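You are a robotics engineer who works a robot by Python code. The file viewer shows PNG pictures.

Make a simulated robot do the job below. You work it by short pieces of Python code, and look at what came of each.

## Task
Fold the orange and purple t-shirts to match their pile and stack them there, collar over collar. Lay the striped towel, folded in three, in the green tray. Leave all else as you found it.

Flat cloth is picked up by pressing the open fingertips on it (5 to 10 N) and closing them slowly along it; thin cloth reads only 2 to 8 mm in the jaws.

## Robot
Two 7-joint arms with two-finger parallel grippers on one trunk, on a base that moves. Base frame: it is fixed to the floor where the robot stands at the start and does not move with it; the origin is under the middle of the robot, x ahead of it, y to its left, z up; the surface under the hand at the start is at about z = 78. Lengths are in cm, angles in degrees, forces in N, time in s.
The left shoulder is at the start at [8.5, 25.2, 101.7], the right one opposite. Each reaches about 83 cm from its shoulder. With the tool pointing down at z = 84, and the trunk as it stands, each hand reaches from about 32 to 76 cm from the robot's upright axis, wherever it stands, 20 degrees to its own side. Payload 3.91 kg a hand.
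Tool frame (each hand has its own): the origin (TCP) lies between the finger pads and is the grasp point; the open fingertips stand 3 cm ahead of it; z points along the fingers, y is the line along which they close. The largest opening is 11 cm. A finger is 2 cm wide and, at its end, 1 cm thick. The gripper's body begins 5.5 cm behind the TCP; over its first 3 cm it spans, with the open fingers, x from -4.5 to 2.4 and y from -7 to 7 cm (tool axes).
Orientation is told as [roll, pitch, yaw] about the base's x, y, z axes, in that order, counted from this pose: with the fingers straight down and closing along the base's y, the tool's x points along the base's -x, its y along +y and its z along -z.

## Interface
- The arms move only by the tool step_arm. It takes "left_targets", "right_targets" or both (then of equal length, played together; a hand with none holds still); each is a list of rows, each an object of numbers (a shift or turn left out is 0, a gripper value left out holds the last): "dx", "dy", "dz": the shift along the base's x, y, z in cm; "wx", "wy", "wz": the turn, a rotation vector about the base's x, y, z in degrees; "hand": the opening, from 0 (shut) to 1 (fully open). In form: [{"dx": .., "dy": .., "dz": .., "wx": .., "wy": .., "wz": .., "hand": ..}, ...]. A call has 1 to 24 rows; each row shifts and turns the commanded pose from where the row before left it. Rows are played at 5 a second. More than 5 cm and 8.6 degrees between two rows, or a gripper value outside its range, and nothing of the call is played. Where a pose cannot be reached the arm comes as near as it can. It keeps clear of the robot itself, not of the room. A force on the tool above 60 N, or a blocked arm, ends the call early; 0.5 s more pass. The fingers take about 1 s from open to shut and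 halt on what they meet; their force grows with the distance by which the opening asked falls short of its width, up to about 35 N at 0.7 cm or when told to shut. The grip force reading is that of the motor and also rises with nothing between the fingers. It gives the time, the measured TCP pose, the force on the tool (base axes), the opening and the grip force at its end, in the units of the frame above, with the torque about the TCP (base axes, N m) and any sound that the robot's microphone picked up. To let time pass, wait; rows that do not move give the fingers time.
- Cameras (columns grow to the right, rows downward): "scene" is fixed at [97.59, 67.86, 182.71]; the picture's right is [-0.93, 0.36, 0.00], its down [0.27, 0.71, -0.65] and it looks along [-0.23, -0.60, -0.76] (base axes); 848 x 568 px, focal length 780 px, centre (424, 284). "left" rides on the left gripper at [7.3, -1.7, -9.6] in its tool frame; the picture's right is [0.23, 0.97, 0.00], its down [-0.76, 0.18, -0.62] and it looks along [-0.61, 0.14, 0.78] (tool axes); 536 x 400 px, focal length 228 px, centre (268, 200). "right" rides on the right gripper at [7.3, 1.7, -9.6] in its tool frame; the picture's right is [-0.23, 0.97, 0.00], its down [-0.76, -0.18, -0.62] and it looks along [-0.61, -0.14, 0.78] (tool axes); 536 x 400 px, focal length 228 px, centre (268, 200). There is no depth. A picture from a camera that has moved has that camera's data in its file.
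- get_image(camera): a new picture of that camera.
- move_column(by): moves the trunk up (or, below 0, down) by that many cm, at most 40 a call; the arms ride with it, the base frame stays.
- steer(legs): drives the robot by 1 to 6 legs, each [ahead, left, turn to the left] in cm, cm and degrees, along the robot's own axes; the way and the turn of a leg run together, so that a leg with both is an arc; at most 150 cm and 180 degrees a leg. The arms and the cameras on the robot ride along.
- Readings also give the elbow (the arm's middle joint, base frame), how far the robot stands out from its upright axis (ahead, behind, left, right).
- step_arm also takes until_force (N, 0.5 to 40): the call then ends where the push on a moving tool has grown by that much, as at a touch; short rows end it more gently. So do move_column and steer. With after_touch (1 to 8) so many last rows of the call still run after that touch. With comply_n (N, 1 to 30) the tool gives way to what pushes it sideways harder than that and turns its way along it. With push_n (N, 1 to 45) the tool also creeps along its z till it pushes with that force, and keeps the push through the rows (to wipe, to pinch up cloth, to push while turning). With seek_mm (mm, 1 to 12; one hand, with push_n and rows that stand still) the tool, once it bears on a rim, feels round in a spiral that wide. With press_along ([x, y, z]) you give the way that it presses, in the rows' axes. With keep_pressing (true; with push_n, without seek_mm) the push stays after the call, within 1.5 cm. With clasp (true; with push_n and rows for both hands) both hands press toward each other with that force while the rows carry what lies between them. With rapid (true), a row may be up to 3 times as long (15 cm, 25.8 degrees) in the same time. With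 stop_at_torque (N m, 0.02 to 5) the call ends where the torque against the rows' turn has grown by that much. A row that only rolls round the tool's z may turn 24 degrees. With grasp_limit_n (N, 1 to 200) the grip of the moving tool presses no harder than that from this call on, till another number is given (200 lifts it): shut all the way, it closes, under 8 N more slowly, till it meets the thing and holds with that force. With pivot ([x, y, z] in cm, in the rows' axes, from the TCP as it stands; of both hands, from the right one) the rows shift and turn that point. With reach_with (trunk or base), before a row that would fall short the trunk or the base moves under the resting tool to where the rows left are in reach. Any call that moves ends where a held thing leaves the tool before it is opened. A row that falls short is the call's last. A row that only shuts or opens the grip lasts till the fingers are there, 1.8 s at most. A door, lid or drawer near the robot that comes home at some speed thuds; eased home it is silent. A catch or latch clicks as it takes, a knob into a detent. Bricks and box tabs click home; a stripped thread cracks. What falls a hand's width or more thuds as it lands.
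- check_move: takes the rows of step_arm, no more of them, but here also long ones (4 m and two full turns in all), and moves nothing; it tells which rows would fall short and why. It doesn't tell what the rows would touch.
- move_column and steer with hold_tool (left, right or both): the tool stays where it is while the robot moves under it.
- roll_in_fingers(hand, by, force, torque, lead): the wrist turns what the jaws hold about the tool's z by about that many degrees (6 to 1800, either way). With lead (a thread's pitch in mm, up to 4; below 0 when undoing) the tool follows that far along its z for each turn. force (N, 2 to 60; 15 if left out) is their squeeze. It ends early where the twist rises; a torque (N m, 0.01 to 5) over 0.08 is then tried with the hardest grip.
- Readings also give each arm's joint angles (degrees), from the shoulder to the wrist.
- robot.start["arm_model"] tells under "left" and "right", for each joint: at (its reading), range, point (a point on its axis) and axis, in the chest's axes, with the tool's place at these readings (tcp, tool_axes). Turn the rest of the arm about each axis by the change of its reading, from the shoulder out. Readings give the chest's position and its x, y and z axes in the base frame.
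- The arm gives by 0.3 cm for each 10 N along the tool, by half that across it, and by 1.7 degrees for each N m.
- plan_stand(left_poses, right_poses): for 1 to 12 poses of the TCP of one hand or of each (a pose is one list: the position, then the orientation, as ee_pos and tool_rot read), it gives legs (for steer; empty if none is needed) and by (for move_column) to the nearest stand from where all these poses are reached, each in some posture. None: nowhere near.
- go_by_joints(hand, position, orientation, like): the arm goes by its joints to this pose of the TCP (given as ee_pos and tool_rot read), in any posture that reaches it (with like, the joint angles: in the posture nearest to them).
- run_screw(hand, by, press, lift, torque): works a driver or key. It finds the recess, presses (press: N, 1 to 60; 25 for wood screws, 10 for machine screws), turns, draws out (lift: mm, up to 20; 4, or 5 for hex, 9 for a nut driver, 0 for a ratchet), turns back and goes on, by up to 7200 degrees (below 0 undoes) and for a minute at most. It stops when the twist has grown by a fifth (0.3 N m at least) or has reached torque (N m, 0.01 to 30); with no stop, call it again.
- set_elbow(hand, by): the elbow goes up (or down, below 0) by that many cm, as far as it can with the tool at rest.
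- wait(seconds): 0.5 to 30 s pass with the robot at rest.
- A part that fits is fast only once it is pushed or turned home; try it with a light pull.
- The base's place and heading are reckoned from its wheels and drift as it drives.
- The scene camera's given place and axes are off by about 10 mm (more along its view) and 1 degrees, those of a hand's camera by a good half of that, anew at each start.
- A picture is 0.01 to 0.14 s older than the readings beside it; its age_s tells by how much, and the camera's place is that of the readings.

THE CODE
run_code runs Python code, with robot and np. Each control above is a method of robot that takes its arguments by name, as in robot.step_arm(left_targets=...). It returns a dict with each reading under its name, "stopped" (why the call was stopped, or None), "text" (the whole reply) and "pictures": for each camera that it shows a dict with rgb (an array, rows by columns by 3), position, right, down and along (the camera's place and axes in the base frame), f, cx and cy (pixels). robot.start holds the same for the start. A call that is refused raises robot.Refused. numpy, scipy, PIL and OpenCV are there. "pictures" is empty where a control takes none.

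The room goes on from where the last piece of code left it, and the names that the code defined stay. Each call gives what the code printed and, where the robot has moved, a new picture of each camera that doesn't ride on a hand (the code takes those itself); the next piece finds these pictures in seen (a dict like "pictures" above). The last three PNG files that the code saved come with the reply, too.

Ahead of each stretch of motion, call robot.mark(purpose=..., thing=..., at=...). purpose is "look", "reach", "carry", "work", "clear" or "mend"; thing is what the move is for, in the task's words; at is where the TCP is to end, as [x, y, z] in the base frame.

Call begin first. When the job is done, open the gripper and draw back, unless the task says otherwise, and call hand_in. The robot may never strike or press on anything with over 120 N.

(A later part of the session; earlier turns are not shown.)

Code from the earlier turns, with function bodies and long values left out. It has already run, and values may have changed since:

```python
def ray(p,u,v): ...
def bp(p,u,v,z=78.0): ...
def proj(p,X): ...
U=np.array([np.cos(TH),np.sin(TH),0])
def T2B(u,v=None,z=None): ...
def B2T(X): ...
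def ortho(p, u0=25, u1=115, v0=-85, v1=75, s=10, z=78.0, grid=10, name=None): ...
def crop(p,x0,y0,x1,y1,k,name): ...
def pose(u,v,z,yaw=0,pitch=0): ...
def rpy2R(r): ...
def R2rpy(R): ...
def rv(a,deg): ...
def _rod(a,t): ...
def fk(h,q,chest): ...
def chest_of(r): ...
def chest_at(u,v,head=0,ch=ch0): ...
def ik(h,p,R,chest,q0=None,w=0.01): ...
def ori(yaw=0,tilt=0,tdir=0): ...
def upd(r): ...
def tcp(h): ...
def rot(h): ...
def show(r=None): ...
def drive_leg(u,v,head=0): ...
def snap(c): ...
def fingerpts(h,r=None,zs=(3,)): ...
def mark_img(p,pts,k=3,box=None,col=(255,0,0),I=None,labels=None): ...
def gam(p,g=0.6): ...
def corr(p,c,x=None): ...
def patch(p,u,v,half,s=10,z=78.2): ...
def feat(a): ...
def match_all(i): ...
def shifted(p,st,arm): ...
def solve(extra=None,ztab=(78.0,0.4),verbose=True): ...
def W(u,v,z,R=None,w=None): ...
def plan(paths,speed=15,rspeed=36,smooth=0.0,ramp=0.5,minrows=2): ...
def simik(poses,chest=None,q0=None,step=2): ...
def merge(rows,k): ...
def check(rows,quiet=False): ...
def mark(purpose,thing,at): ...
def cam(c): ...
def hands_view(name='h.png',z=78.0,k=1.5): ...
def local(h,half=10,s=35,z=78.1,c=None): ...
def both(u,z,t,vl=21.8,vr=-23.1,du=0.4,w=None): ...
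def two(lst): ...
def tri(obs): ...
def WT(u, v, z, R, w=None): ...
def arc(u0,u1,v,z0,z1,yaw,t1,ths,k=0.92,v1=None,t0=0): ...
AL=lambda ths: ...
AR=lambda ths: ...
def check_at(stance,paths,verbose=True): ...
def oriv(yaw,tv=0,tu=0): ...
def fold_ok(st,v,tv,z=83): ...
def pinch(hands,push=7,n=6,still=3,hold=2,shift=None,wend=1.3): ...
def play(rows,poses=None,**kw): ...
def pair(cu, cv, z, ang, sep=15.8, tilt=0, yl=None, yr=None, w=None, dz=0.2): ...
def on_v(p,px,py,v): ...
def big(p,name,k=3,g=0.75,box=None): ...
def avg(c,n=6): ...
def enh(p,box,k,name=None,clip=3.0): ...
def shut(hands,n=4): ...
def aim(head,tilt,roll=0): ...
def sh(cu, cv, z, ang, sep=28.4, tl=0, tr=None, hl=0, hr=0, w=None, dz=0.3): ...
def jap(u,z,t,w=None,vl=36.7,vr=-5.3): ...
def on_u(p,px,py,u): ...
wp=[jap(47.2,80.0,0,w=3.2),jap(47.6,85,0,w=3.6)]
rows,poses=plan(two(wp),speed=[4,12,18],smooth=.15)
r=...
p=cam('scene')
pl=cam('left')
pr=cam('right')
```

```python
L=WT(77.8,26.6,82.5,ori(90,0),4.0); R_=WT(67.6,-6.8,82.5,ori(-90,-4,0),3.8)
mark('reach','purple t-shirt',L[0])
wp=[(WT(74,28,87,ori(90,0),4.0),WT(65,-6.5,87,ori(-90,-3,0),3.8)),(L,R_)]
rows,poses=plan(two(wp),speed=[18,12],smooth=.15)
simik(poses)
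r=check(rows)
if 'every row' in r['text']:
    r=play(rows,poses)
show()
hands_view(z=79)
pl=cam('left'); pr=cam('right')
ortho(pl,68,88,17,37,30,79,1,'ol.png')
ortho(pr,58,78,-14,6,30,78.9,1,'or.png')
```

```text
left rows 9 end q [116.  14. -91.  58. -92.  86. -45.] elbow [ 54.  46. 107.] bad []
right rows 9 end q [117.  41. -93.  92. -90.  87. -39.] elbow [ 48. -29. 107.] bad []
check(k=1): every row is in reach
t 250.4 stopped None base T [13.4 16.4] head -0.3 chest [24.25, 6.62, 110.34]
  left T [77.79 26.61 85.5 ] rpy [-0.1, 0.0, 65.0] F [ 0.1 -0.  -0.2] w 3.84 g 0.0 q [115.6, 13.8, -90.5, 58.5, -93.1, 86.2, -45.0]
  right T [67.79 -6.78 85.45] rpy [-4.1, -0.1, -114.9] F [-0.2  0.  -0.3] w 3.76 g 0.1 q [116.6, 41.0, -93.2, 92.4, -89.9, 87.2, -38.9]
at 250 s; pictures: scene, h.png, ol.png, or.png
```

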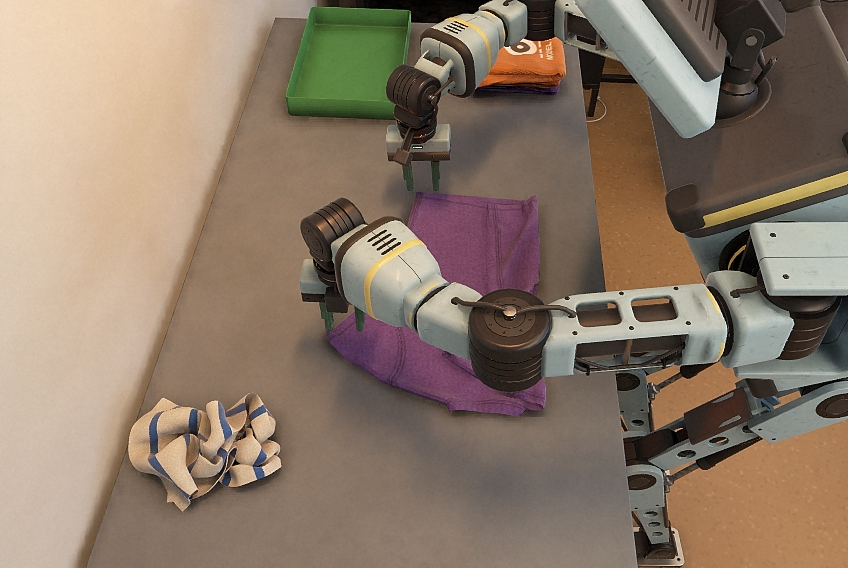

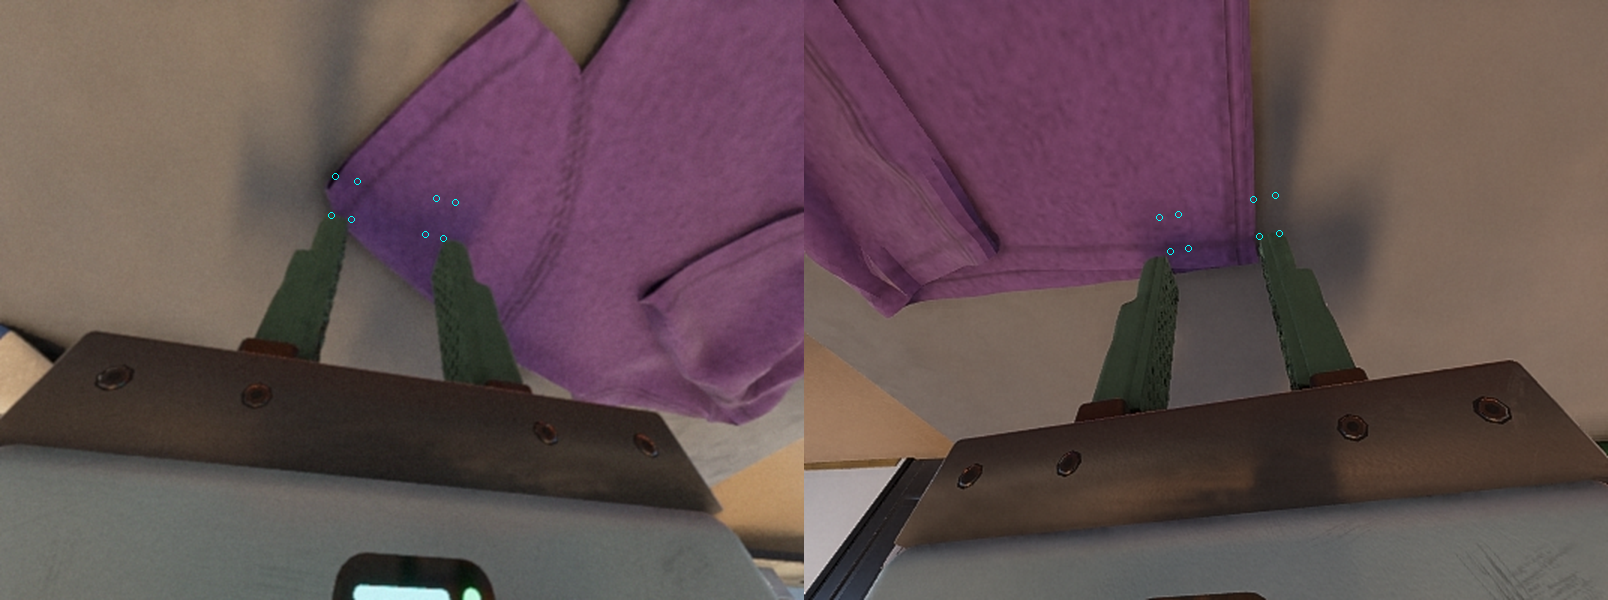

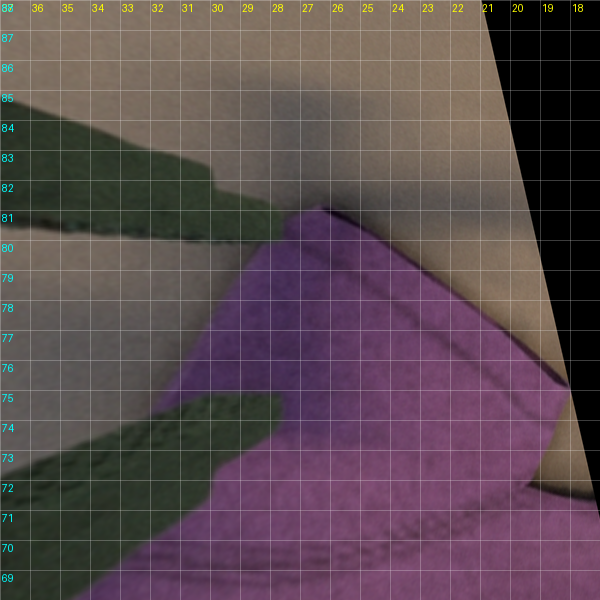

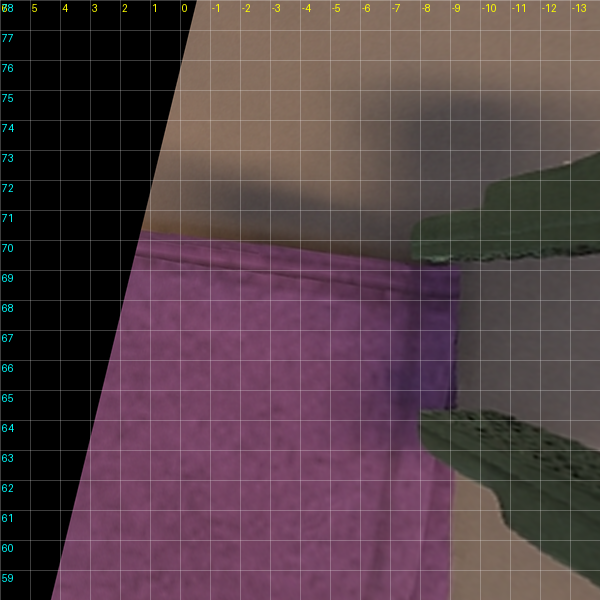

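```python
L=WT(77.8,26.4,78.9,ori(90,0),4.0); R_=WT(68.1,-7.0,79.2,ori(-90,-4,0),3.8)
rows,poses=plan(two([(L,R_)]),speed=7,ramp=.3)
r=play(rows,poses)
r=pinch(['left','right'],push=7,n=7,still=4,hold=3,shift={'right':-1.1*U})
show()
hands_view(z=79)
```

```text
t 254.9 stopped None base T [13.4 16.4] head -0.3 chest [24.14, 6.67, 110.35]
  left T [77.84 26.34 81.34] rpy [0.0, 0.2, 65.3] F [-0.1  0.4  6.8] w 0.28 g 35.3 q [111.9, 12.1, -91.5, 55.2, -94.7, 82.6, -46.0]
  right T [67.23 -6.93 81.59] rpy [-3.9, 0.2, -114.8] F [-0.3 -1.2  7.4] w 0.41 g 35.2 q [112.6, 41.3, -94.1, 92.3, -92.9, 83.5, -39.2]
at 255 s; pictures: scene, h.png
```

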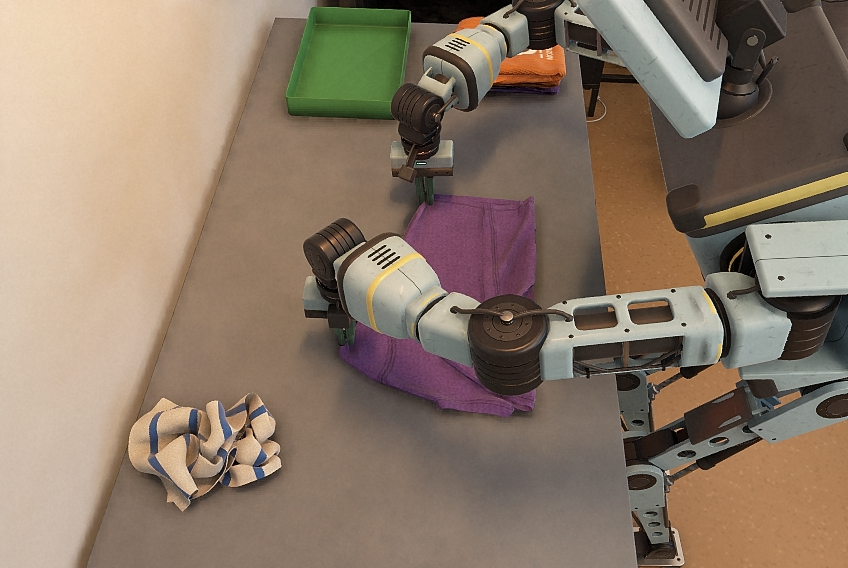

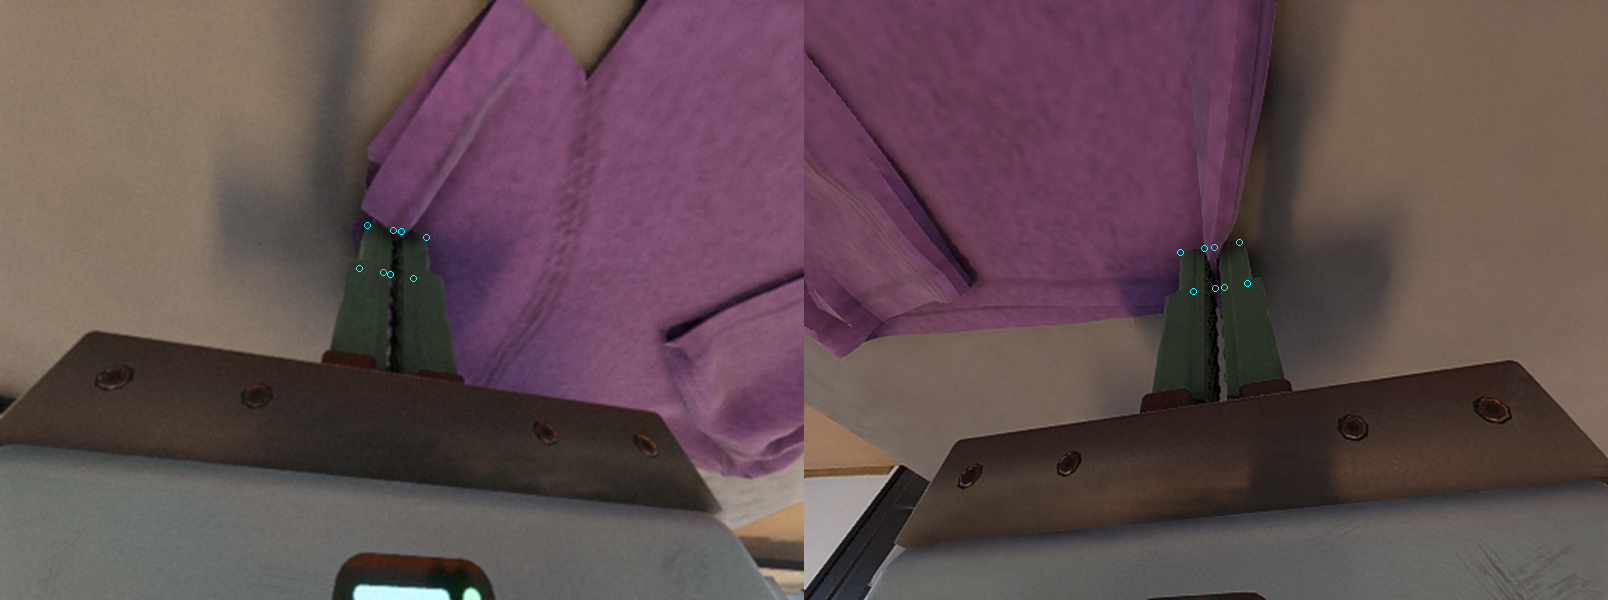

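```python
p=cam('scene')
ortho(p,38,88,-15,45,15,79,5,'o.png')
pr=cam('right')
ortho(pr,42,76,-14,8,25,78.9,1,'or.png')
```

```text
at 255 s; pictures: o.png, or.png
```

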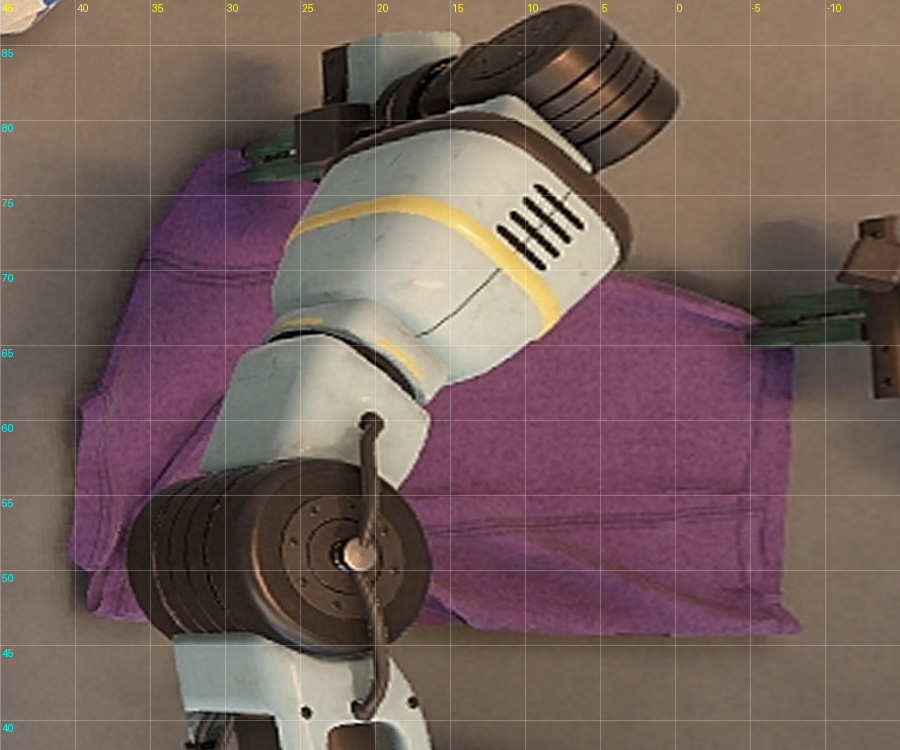

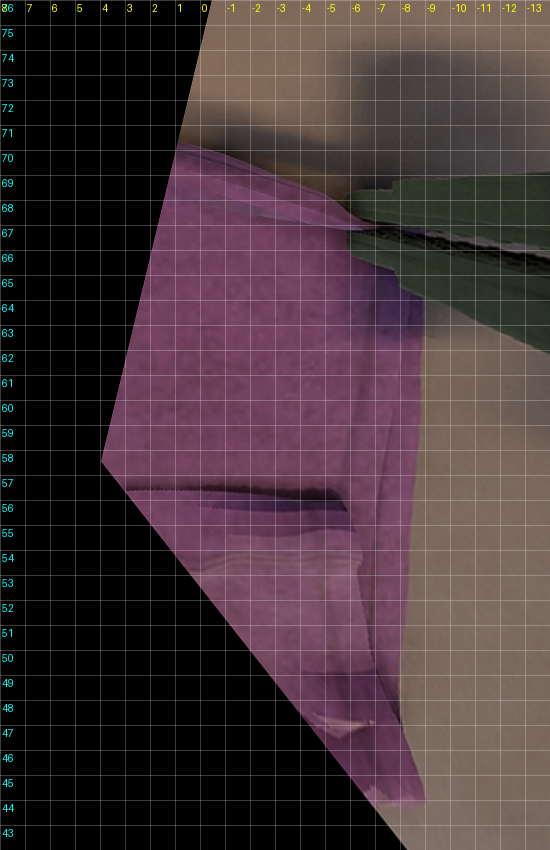

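```python
ths=[15,35,55,75,95,115,135,155,170,180]
La=arc(77.8,55.9,26.35,78.8,80.4,90,22,ths,k=0.9)
Ra=arc(67.0,63.0,-6.95,79.2,80.4,-90,33,ths,k=1.0,t0=-4)
rows,poses=plan({'left':La,'right':Ra},speed=12,smooth=.1)
simik(poses)
r=check(rows)
if 'every row' in r['text']:
    mark('work','purple t-shirt',La[-1][0])
    r=play(rows,poses)
show()
p=cam('scene')
ortho(p,38,78,-15,45,15,79.3,5,'o.png')
hands_view(z=79.3)
```

```text
left rows 17 end q [ 112.   33.  -99.  132. -126.   88.   12.] elbow [ 50.  57. 105.] bad []
right rows 17 end q [ 107.   57.  -97.  131. -140.   75.   -8.] elbow [ 41. -35. 104.] bad []
check(k=1): every row is in reach
t 258.7 stopped None base T [13.4 16.4] head -0.3 chest [24.22, 6.57, 110.34]
  left T [54.76 26.37 82.86] rpy [-21.8, 0.0, 65.1] F [0.1 0.4 0.5] w 0.26 g 35.1 q [112.3, 32.9, -100.5, 131.5, -126.3, 87.8, 12.1]
  right T [61.31 -7.02 82.54] rpy [32.6, -0.1, -115.0] F [-0.8 -0.4 -0.9] w 0.39 g 35.2 q [108.4, 56.9, -99.0, 130.7, -140.3, 74.1, -6.8]
at 259 s; pictures: scene, o.png, h.png
```

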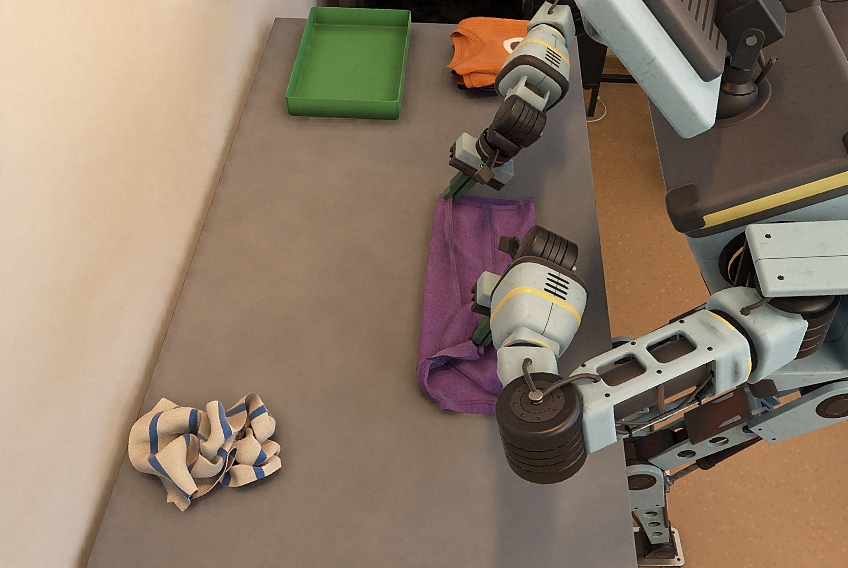

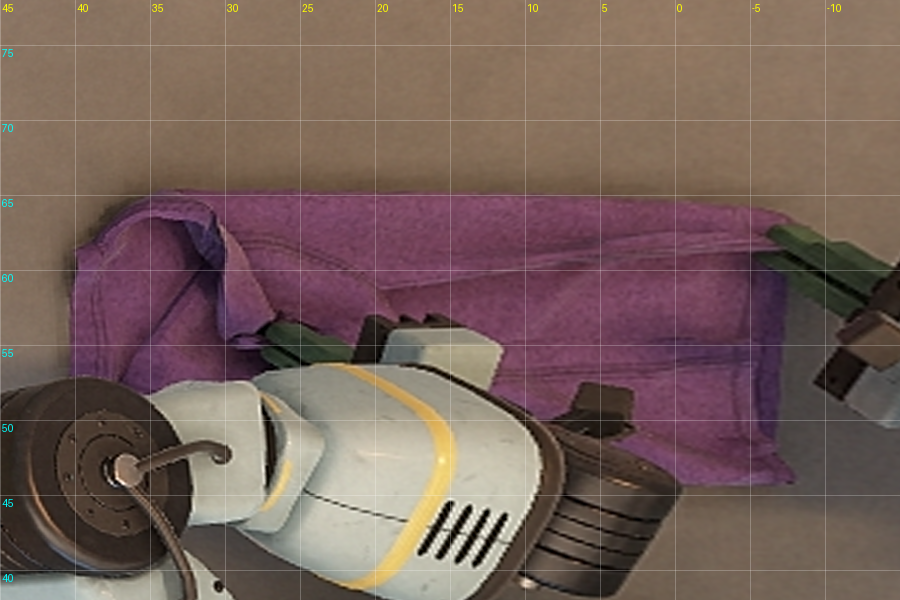

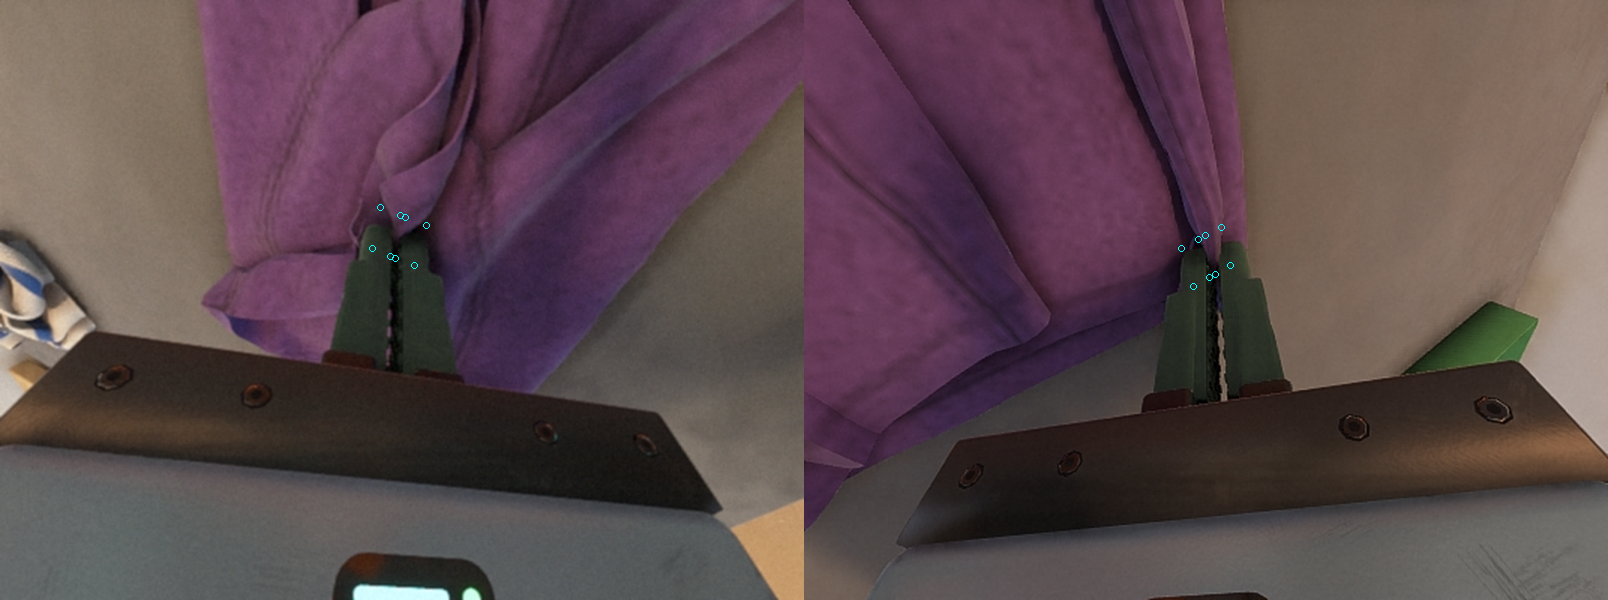

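```python
pl=cam('left')
enh(p,(395,310,515,425),8,'e.png')
enh(pl,(100,60,380,270),4,'e2.png')
```

```text
at 259 s; pictures: e.png, e2.png
```

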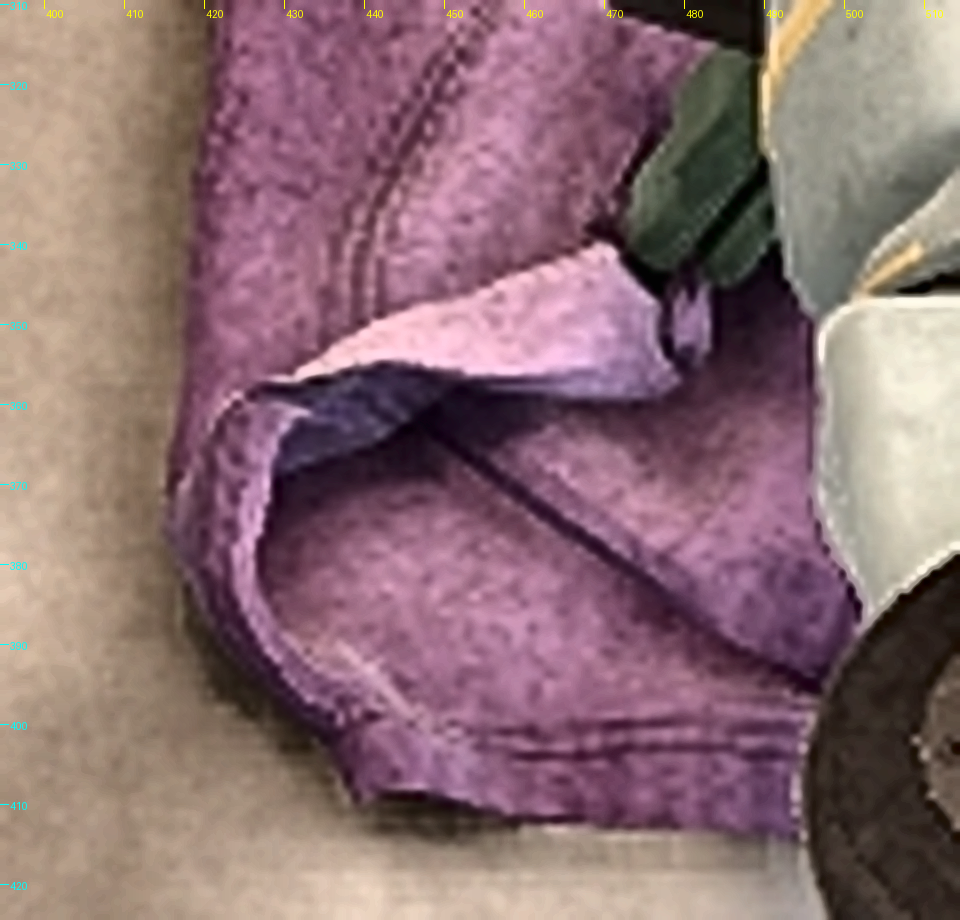

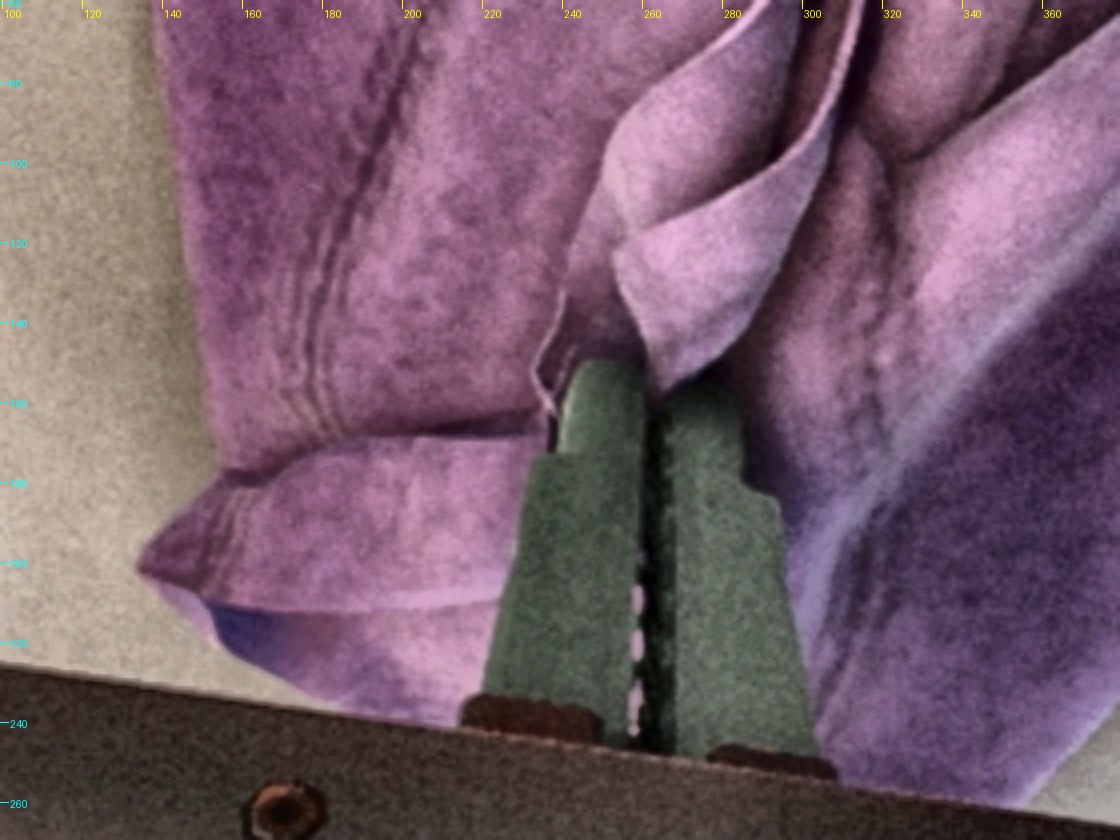

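```python
La=[WT(54.8,25.6,80.5,ori(90,18,0),0.0),WT(53.8,25.4,80.6,ori(90,15,0),1.8),WT(51.5,25.4,80.9,ori(90,6,0),2.0),WT(49.8,25.2,82.8,ori(90,0,0),2.4),WT(52,23,90,ori(75,0,0),3.5)]
Ra=[WT(62.8,-6.95,80.3,ori(-90,30,0),0.0),WT(62.1,-6.95,80.3,ori(-90,24,0),1.8),WT(60,-6.95,80.1,ori(-90,10,0),2.0),WT(57.6,-6.95,81.5,ori(-90,4,0),2.4),WT(54,-6.95,89,ori(-75,0,0),3.5)]
rows,poses=plan({'left':La,'right':Ra},speed=[5,3,6,8,14],smooth=.1)
simik(poses)
r=check(rows)
if 'every row' in r['text']:
    mark('clear','purple t-shirt',La[-1][0])
    r=play(rows,poses)
show()
p=cam('scene')
ortho(p,38,78,-15,45,15,79.3,5,'o.png')
hands_view(z=79.3)
```

```text
left rows 12 end q [120.  27. -85. 123. -87.  94.  -9.] elbow [ 52.  54. 110.] bad []
right rows 12 end q [122.  56. -89. 128. -87.  91. -33.] elbow [ 42. -35. 110.] bad []
check(k=1): every row is in reach
t 261.5 stopped None base T [13.4 16.4] head -0.3 chest [24.24, 6.58, 110.32]
  left T [52.   22.98 93.01] rpy [-0.2, -0.3, 49.9] F [ 0.1  0.4 -0.1] w 3.53 g 0.0 q [121.7, 27.1, -86.4, 122.6, -86.9, 93.1, -9.3]
  right T [54.   -6.92 92.01] rpy [0.3, -0.1, -99.8] F [-0.6 -0.5 -0.7] w 3.52 g 0.0 q [123.8, 56.5, -90.7, 128.6, -87.4, 90.4, -33.2]
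at 261 s; pictures: scene, o.png, h.png
```

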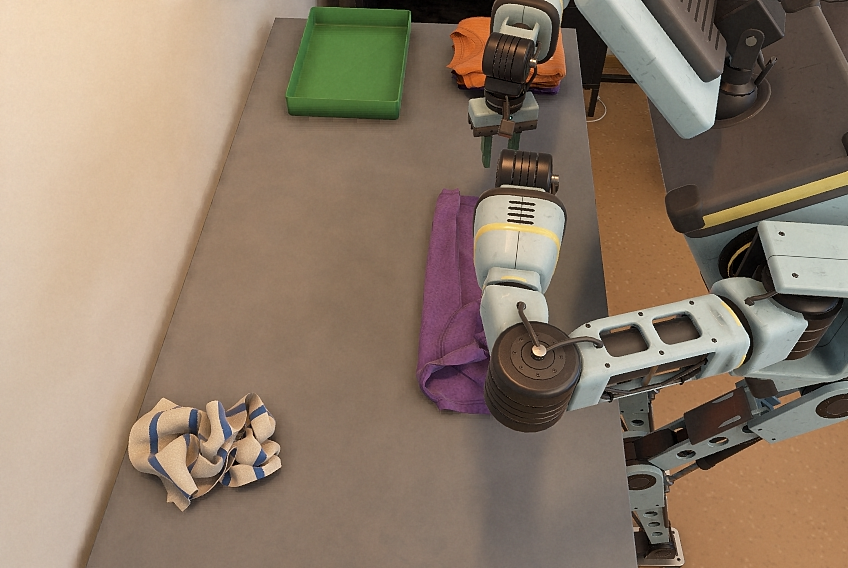

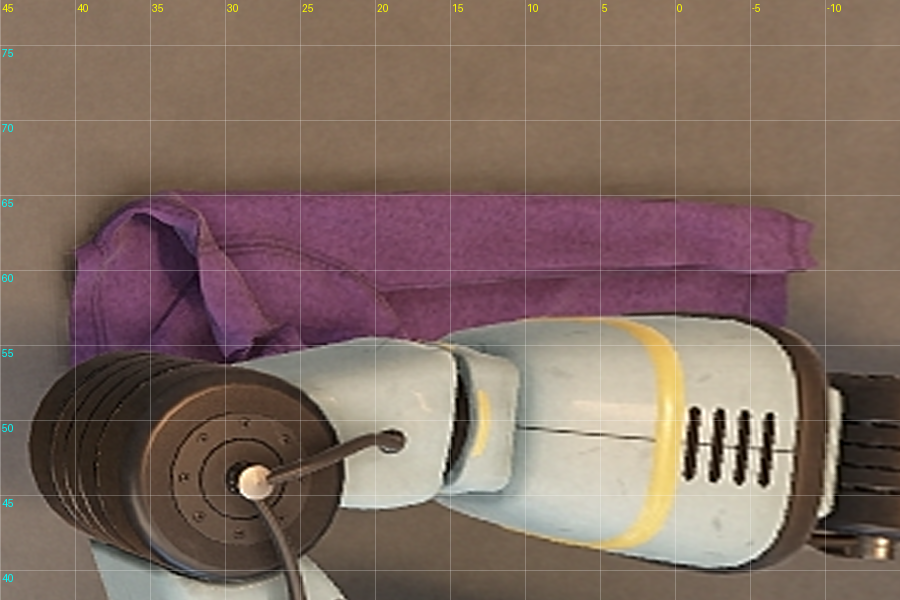

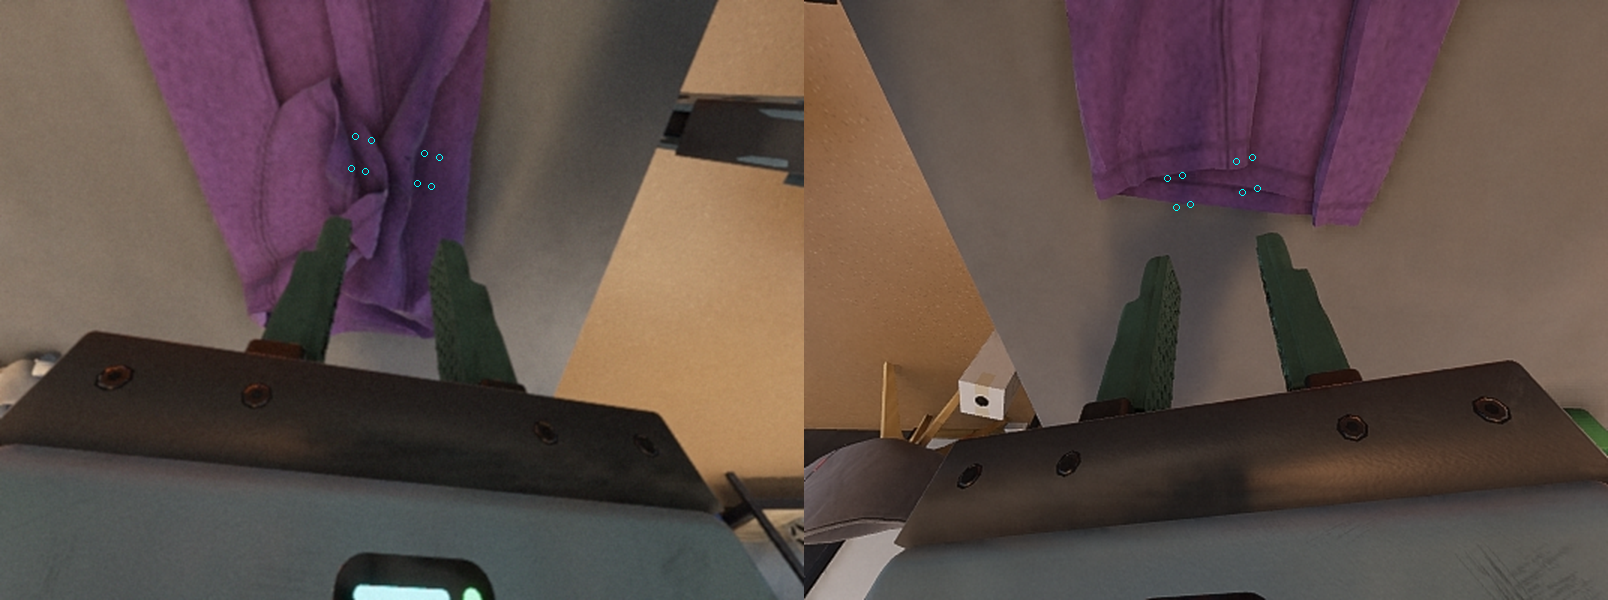

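```python
pl=cam('left')
enh(p,(395,300,515,425),8,'e.png')
enh(pl,(130,20,350,250),5,'e2.png')
```

```text
at 261 s; pictures: e.png, e2.png
```

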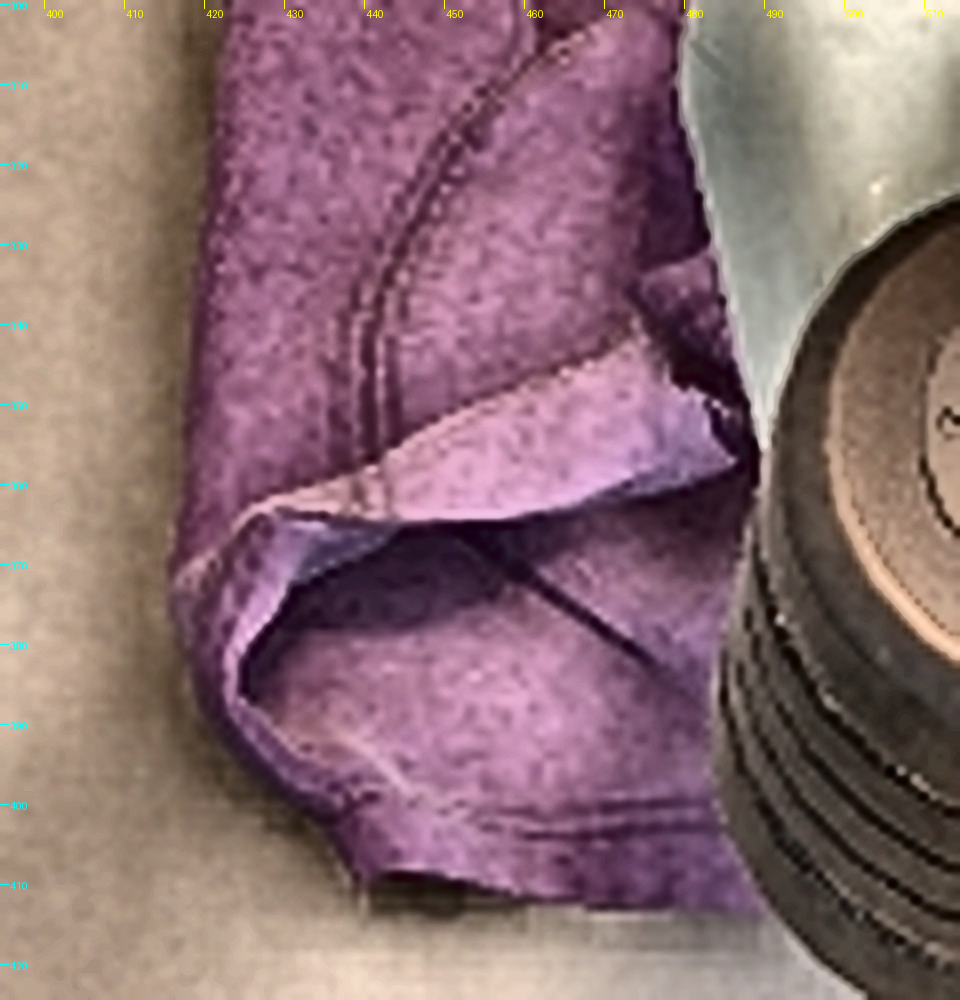

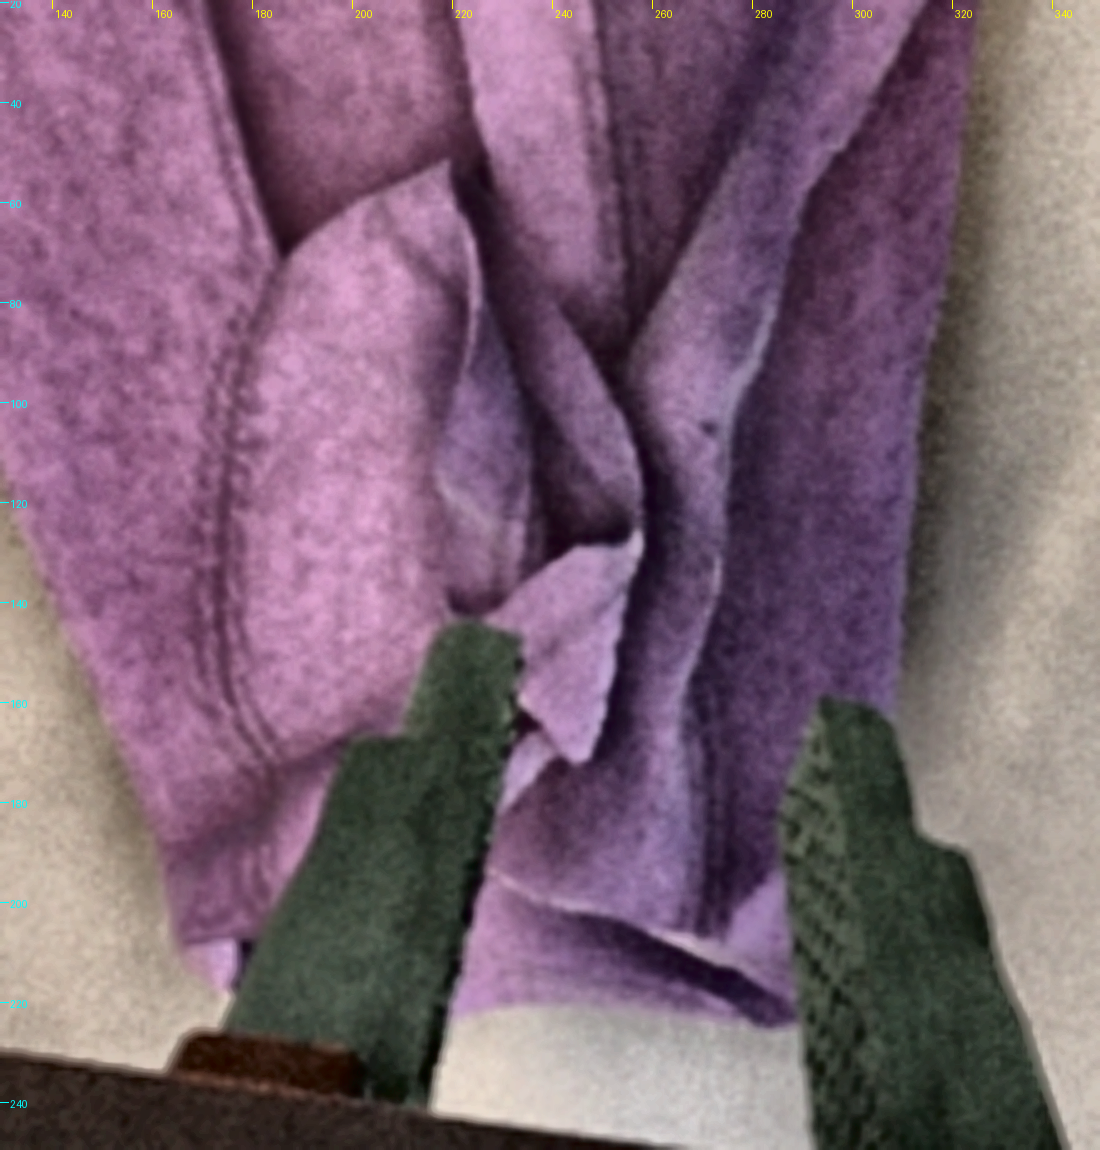

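```python
print(tri([(p,441,364),(pl,183,208)]))
print(tri([(p,486,357),(pl,246,172)]))
pr=cam('right')
ortho(pr,42,70,-14,6,28,79.1,1,'or.png')
```

```text
(array([61.7, 33.3, 81.9]), array([0.36, 0.36]))
(array([54.4, 30.1, 79.6]), array([0.05, 0.05]))
at 261 s; pictures: or.png
```

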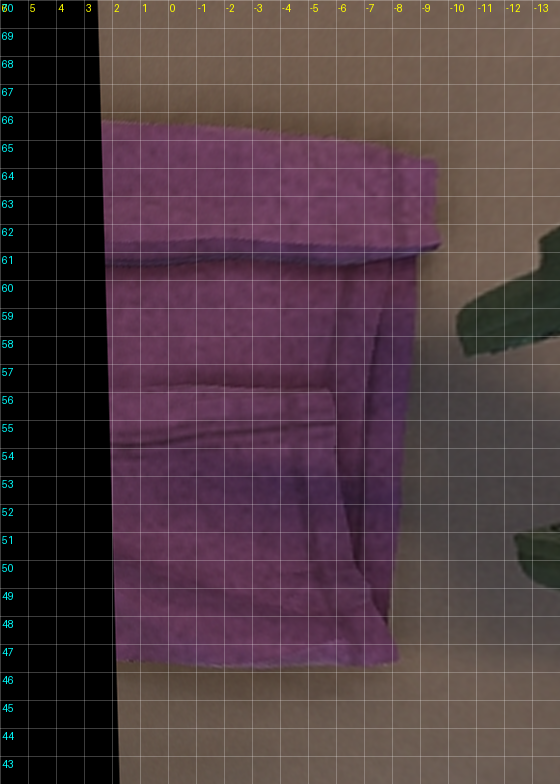

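```python
def hf(v,z,t,w=None,ul=63.0,ur=48.0,dv=1.5,yr=0):
    return WT(ul,v-dv/2,z,oriv(0,t),w),WT(ur,v+dv/2,z+.3,oriv(yr,t),w)
for bv in (8,5,2):
    check_at((13.4,bv,0),two([hf(-7.2,85,5),hf(-7.2,78.8,5),hf(-5.4,78.8,5),hf(-3,85,0),hf(3,91,-8),hf(8,93,-12)]))
for bv in (24,28,31):
    check_at((13.4,bv,0),two([hf(24,92,-12),hf(28,88,-20),hf(32,83,-27),hf(33.5,81,-27),hf(38,81,-20)]))
```

```text
(13.4, 8, 0) left hand would fall short: row 1, 2 (row 1: the arm would meet the robot's body; short by 2.0 cm and 6.0 degrees; another posture of the arm reaches the last pose; with reach_with the robot looks for a place from which the rows are in reach)
(13.4, 5, 0) every row is in reach
(13.4, 2, 0) every row is in reach
(13.4, 24, 0) right hand would fall short: row 1, 3, 4, 5 (row 1: the arm would meet the other arm; short by 8.9 cm and 26.0 degrees; no clear posture reaches the last pose from here; it does with the base 7.1 cm ahead and 7.1 to the left and the trunk moved by 15.0; with reach_with the robot looks for a place from which the rows are in reach)
(13.4, 28, 0) right hand would fall short: row 1, 5 (row 1: the arm would meet the other arm; short by 7.7 cm and 27.0 degrees; no clear posture reaches the last pose from here; it does with the base 7.1 cm ahead and 7.1 to the left and the trunk moved by 15.0; with reach_with the robot looks for a place from which the rows are in reach)
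(13.4, 31, 0) left hand would fall short: row 1 (row 1: the arm would meet the other arm; short by 5.4 cm and 23.0 degrees; another posture of the arm reaches the last pose; with reach_with the robot looks for a place from which the rows are in reach) | right hand would fall short: row 1 (row 1: the arm would meet the other arm; short by 6.8 cm and 27.0 degrees; the last pose is in reach with the trunk moved by 15.0 cm; with reach_w
at 261 s; pictures: scene
```

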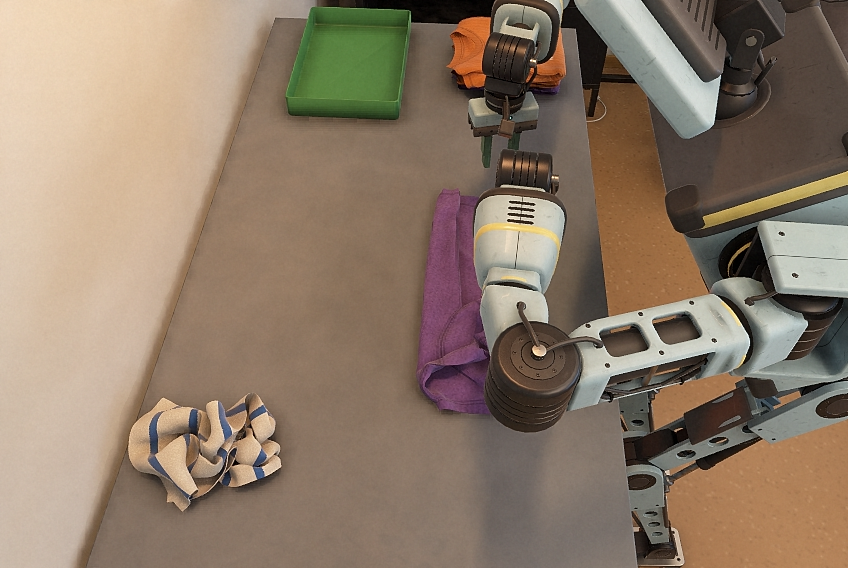

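```python
def pre(bu,bv):
    return [(WT(63,bv+12,90,ori(10,0,0)),WT(48,bv-14,90,ori(-10,0,0)))]
for bu in (10,7):
  for bv in (7,4):
    check_at((bu,bv,0),two(pre(bu,bv)+[hf(-7.2,85,5),hf(-7.2,78.8,5),hf(-5.4,78.8,5),hf(-3,85,0),hf(3,91,-8),hf(8,93,-12)]))
  for bv in (24,28,31):
    check_at((bu,bv,0),two(pre(bu,bv)+[hf(24,92,-12),hf(28,88,-20),hf(32,83,-27),hf(33.5,81,-27),hf(38,81,-20)]))
```

```text
(10, 7, 0) left hand would fall short: row 2, 3, 4 (row 2: the arm would meet the robot's body; short by 2.6 cm and 1.0 degrees; another posture of the arm reaches the last pose; with reach_with the robot looks for a place from which the rows are in reach)
(10, 4, 0) every row is in reach
(10, 24, 0) right hand would fall short: row 4, 5, 6 (row 4: the arm would meet the robot's body; short by 1.1 cm and 1.0 degrees; no clear posture reaches the last pose from here; it does with the base 7.1 cm ahead and 7.1 to the left and the trunk moved by 15.0; with reach_with the robot looks for a place from which the rows are in reach)
(10, 28, 0) right hand would fall short: row 6 (row 6: the arm would meet the robot's body; short by 1.0 cm and 2.0 degrees; no clear posture reaches the last pose from here; it does with the base 7.1 cm ahead and 7.1 to the left and the trunk moved by 15.0; with reach_with the robot looks for a place from which the rows are in reach)
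(10, 31, 0) every row is in reach
(7, 7, 0) left hand would fall short: row 2, 3, 4, 5 (row 2: the arm would meet the robot's body; short by 4.3 cm and 2.0 degrees; another posture of the arm reaches the last pose; with reach_with the robot looks for a place from which the rows are in reach)
(7, 4, 0) left hand would fall short: row 2, 3 (row 2: the arm would meet the robot's body; short by 1.4 cm and 1.0 degrees; another posture of the arm reaches the last pose; with reach_with the robot looks for a place from which the rows are in reach)
(7, 24, 0) right hand would fall short: row 4, 5, 6 (row 4: the arm would meet the robot's body; short by 3.4 cm and 4.0 degrees; no clear posture reaches the last pose from here; it does with the base 7.1 cm ahead and 7.1 to the left and the trunk moved by 15.0; with reach_with the robot looks for a place from which the rows are in reach)
(7, 28, 0) right hand would fall short: row 6 (row 6: the arm would meet the robot's body; short by 1.0 cm and 2.0 degrees; no clear posture reaches the last pose from here; it does with the base 7.1 cm ahead and 7.1 to the left and the trunk moved by 15.0; with reach_with the robot looks for a place from which the rows are in reach)
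(7, 31, 0) every row is in reach
at 261 s; pictures: scene
```

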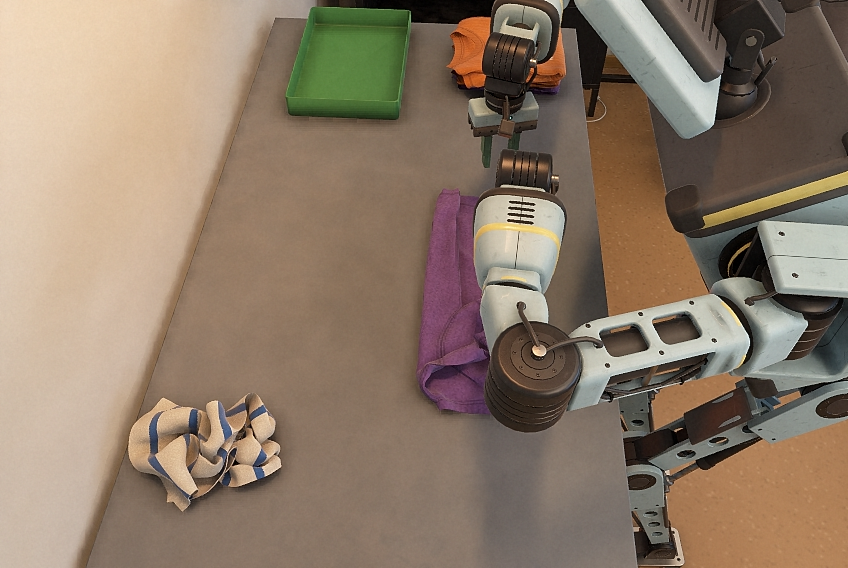

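```python
mark('reach','purple t-shirt',T2B(63,-8,85.5))
upd(robot.steer(legs=[drive_leg(13.4,4.0,0)]))
show()
wp=[(WT(61,3,89,ori(25,0,0),4.2),WT(48.5,-14,88.5,ori(-25,0,0),4.2)),hf(-7.2,86,3,w=4.4),hf(-7.2,82.3,5,w=4.4)]
rows,poses=plan(two(wp),speed=[16,14,9],rspeed=40,smooth=.15)
simik(poses)
r=check(rows)
if 'every row' in r['text']:
    r=play(rows,poses)
show()
p=cam('scene')
ortho(p,38,78,-15,45,15,79.3,5,'o.png')
hands_view(z=79)
```

```text
t 263.3 stopped None base T [14.   3.8] head 0.0 chest [19.04, -4.58, 110.33]
  left T [51.99 10.81 92.97] rpy [-0.2, -0.3, 50.3] F [0.4 0.4 0.1] w 3.53 g 0.0 q [121.7, 27.1, -86.4, 122.6, -87.0, 93.1, -9.2]
  right T [ 54.12 -19.09  92.  ] rpy [0.3, -0.1, -99.6] F [-0.6  0.1 -0.8] w 3.52 g 0.0 q [123.7, 56.5, -90.7, 128.7, -87.4, 90.4, -33.1]
left rows 16 end q [ 116.  -12.  -94.   64.  -94.   90. -104.] elbow [ 53.  19. 107.] bad []
right rows 16 end q [115.  37. -95. 134. -99.  82. -82.] elbow [ 49. -39. 107.] bad []
check(k=1): every row is in reach
t 266.9 stopped None base T [14.   3.7] head 0.0 chest [19.0, -4.71, 110.26]
  left T [63.03 -8.34 85.34] rpy [5.0, 0.0, -24.9] F [ 0.2 -0.  -0.1] w 4.24 g 0.0 q [115.7, -12.1, -93.1, 63.7, -94.2, 90.9, -103.9]
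  right T [48.02 -6.77 85.54] rpy [4.7, 0.1, -24.7] F [ 0.1 -0.2 -0.2] w 4.42 g 0.1 q [114.8, 37.0, -94.5, 134.3, -99.2, 82.8, -82.5]
at 267 s; pictures: scene, o.png, h.png
```

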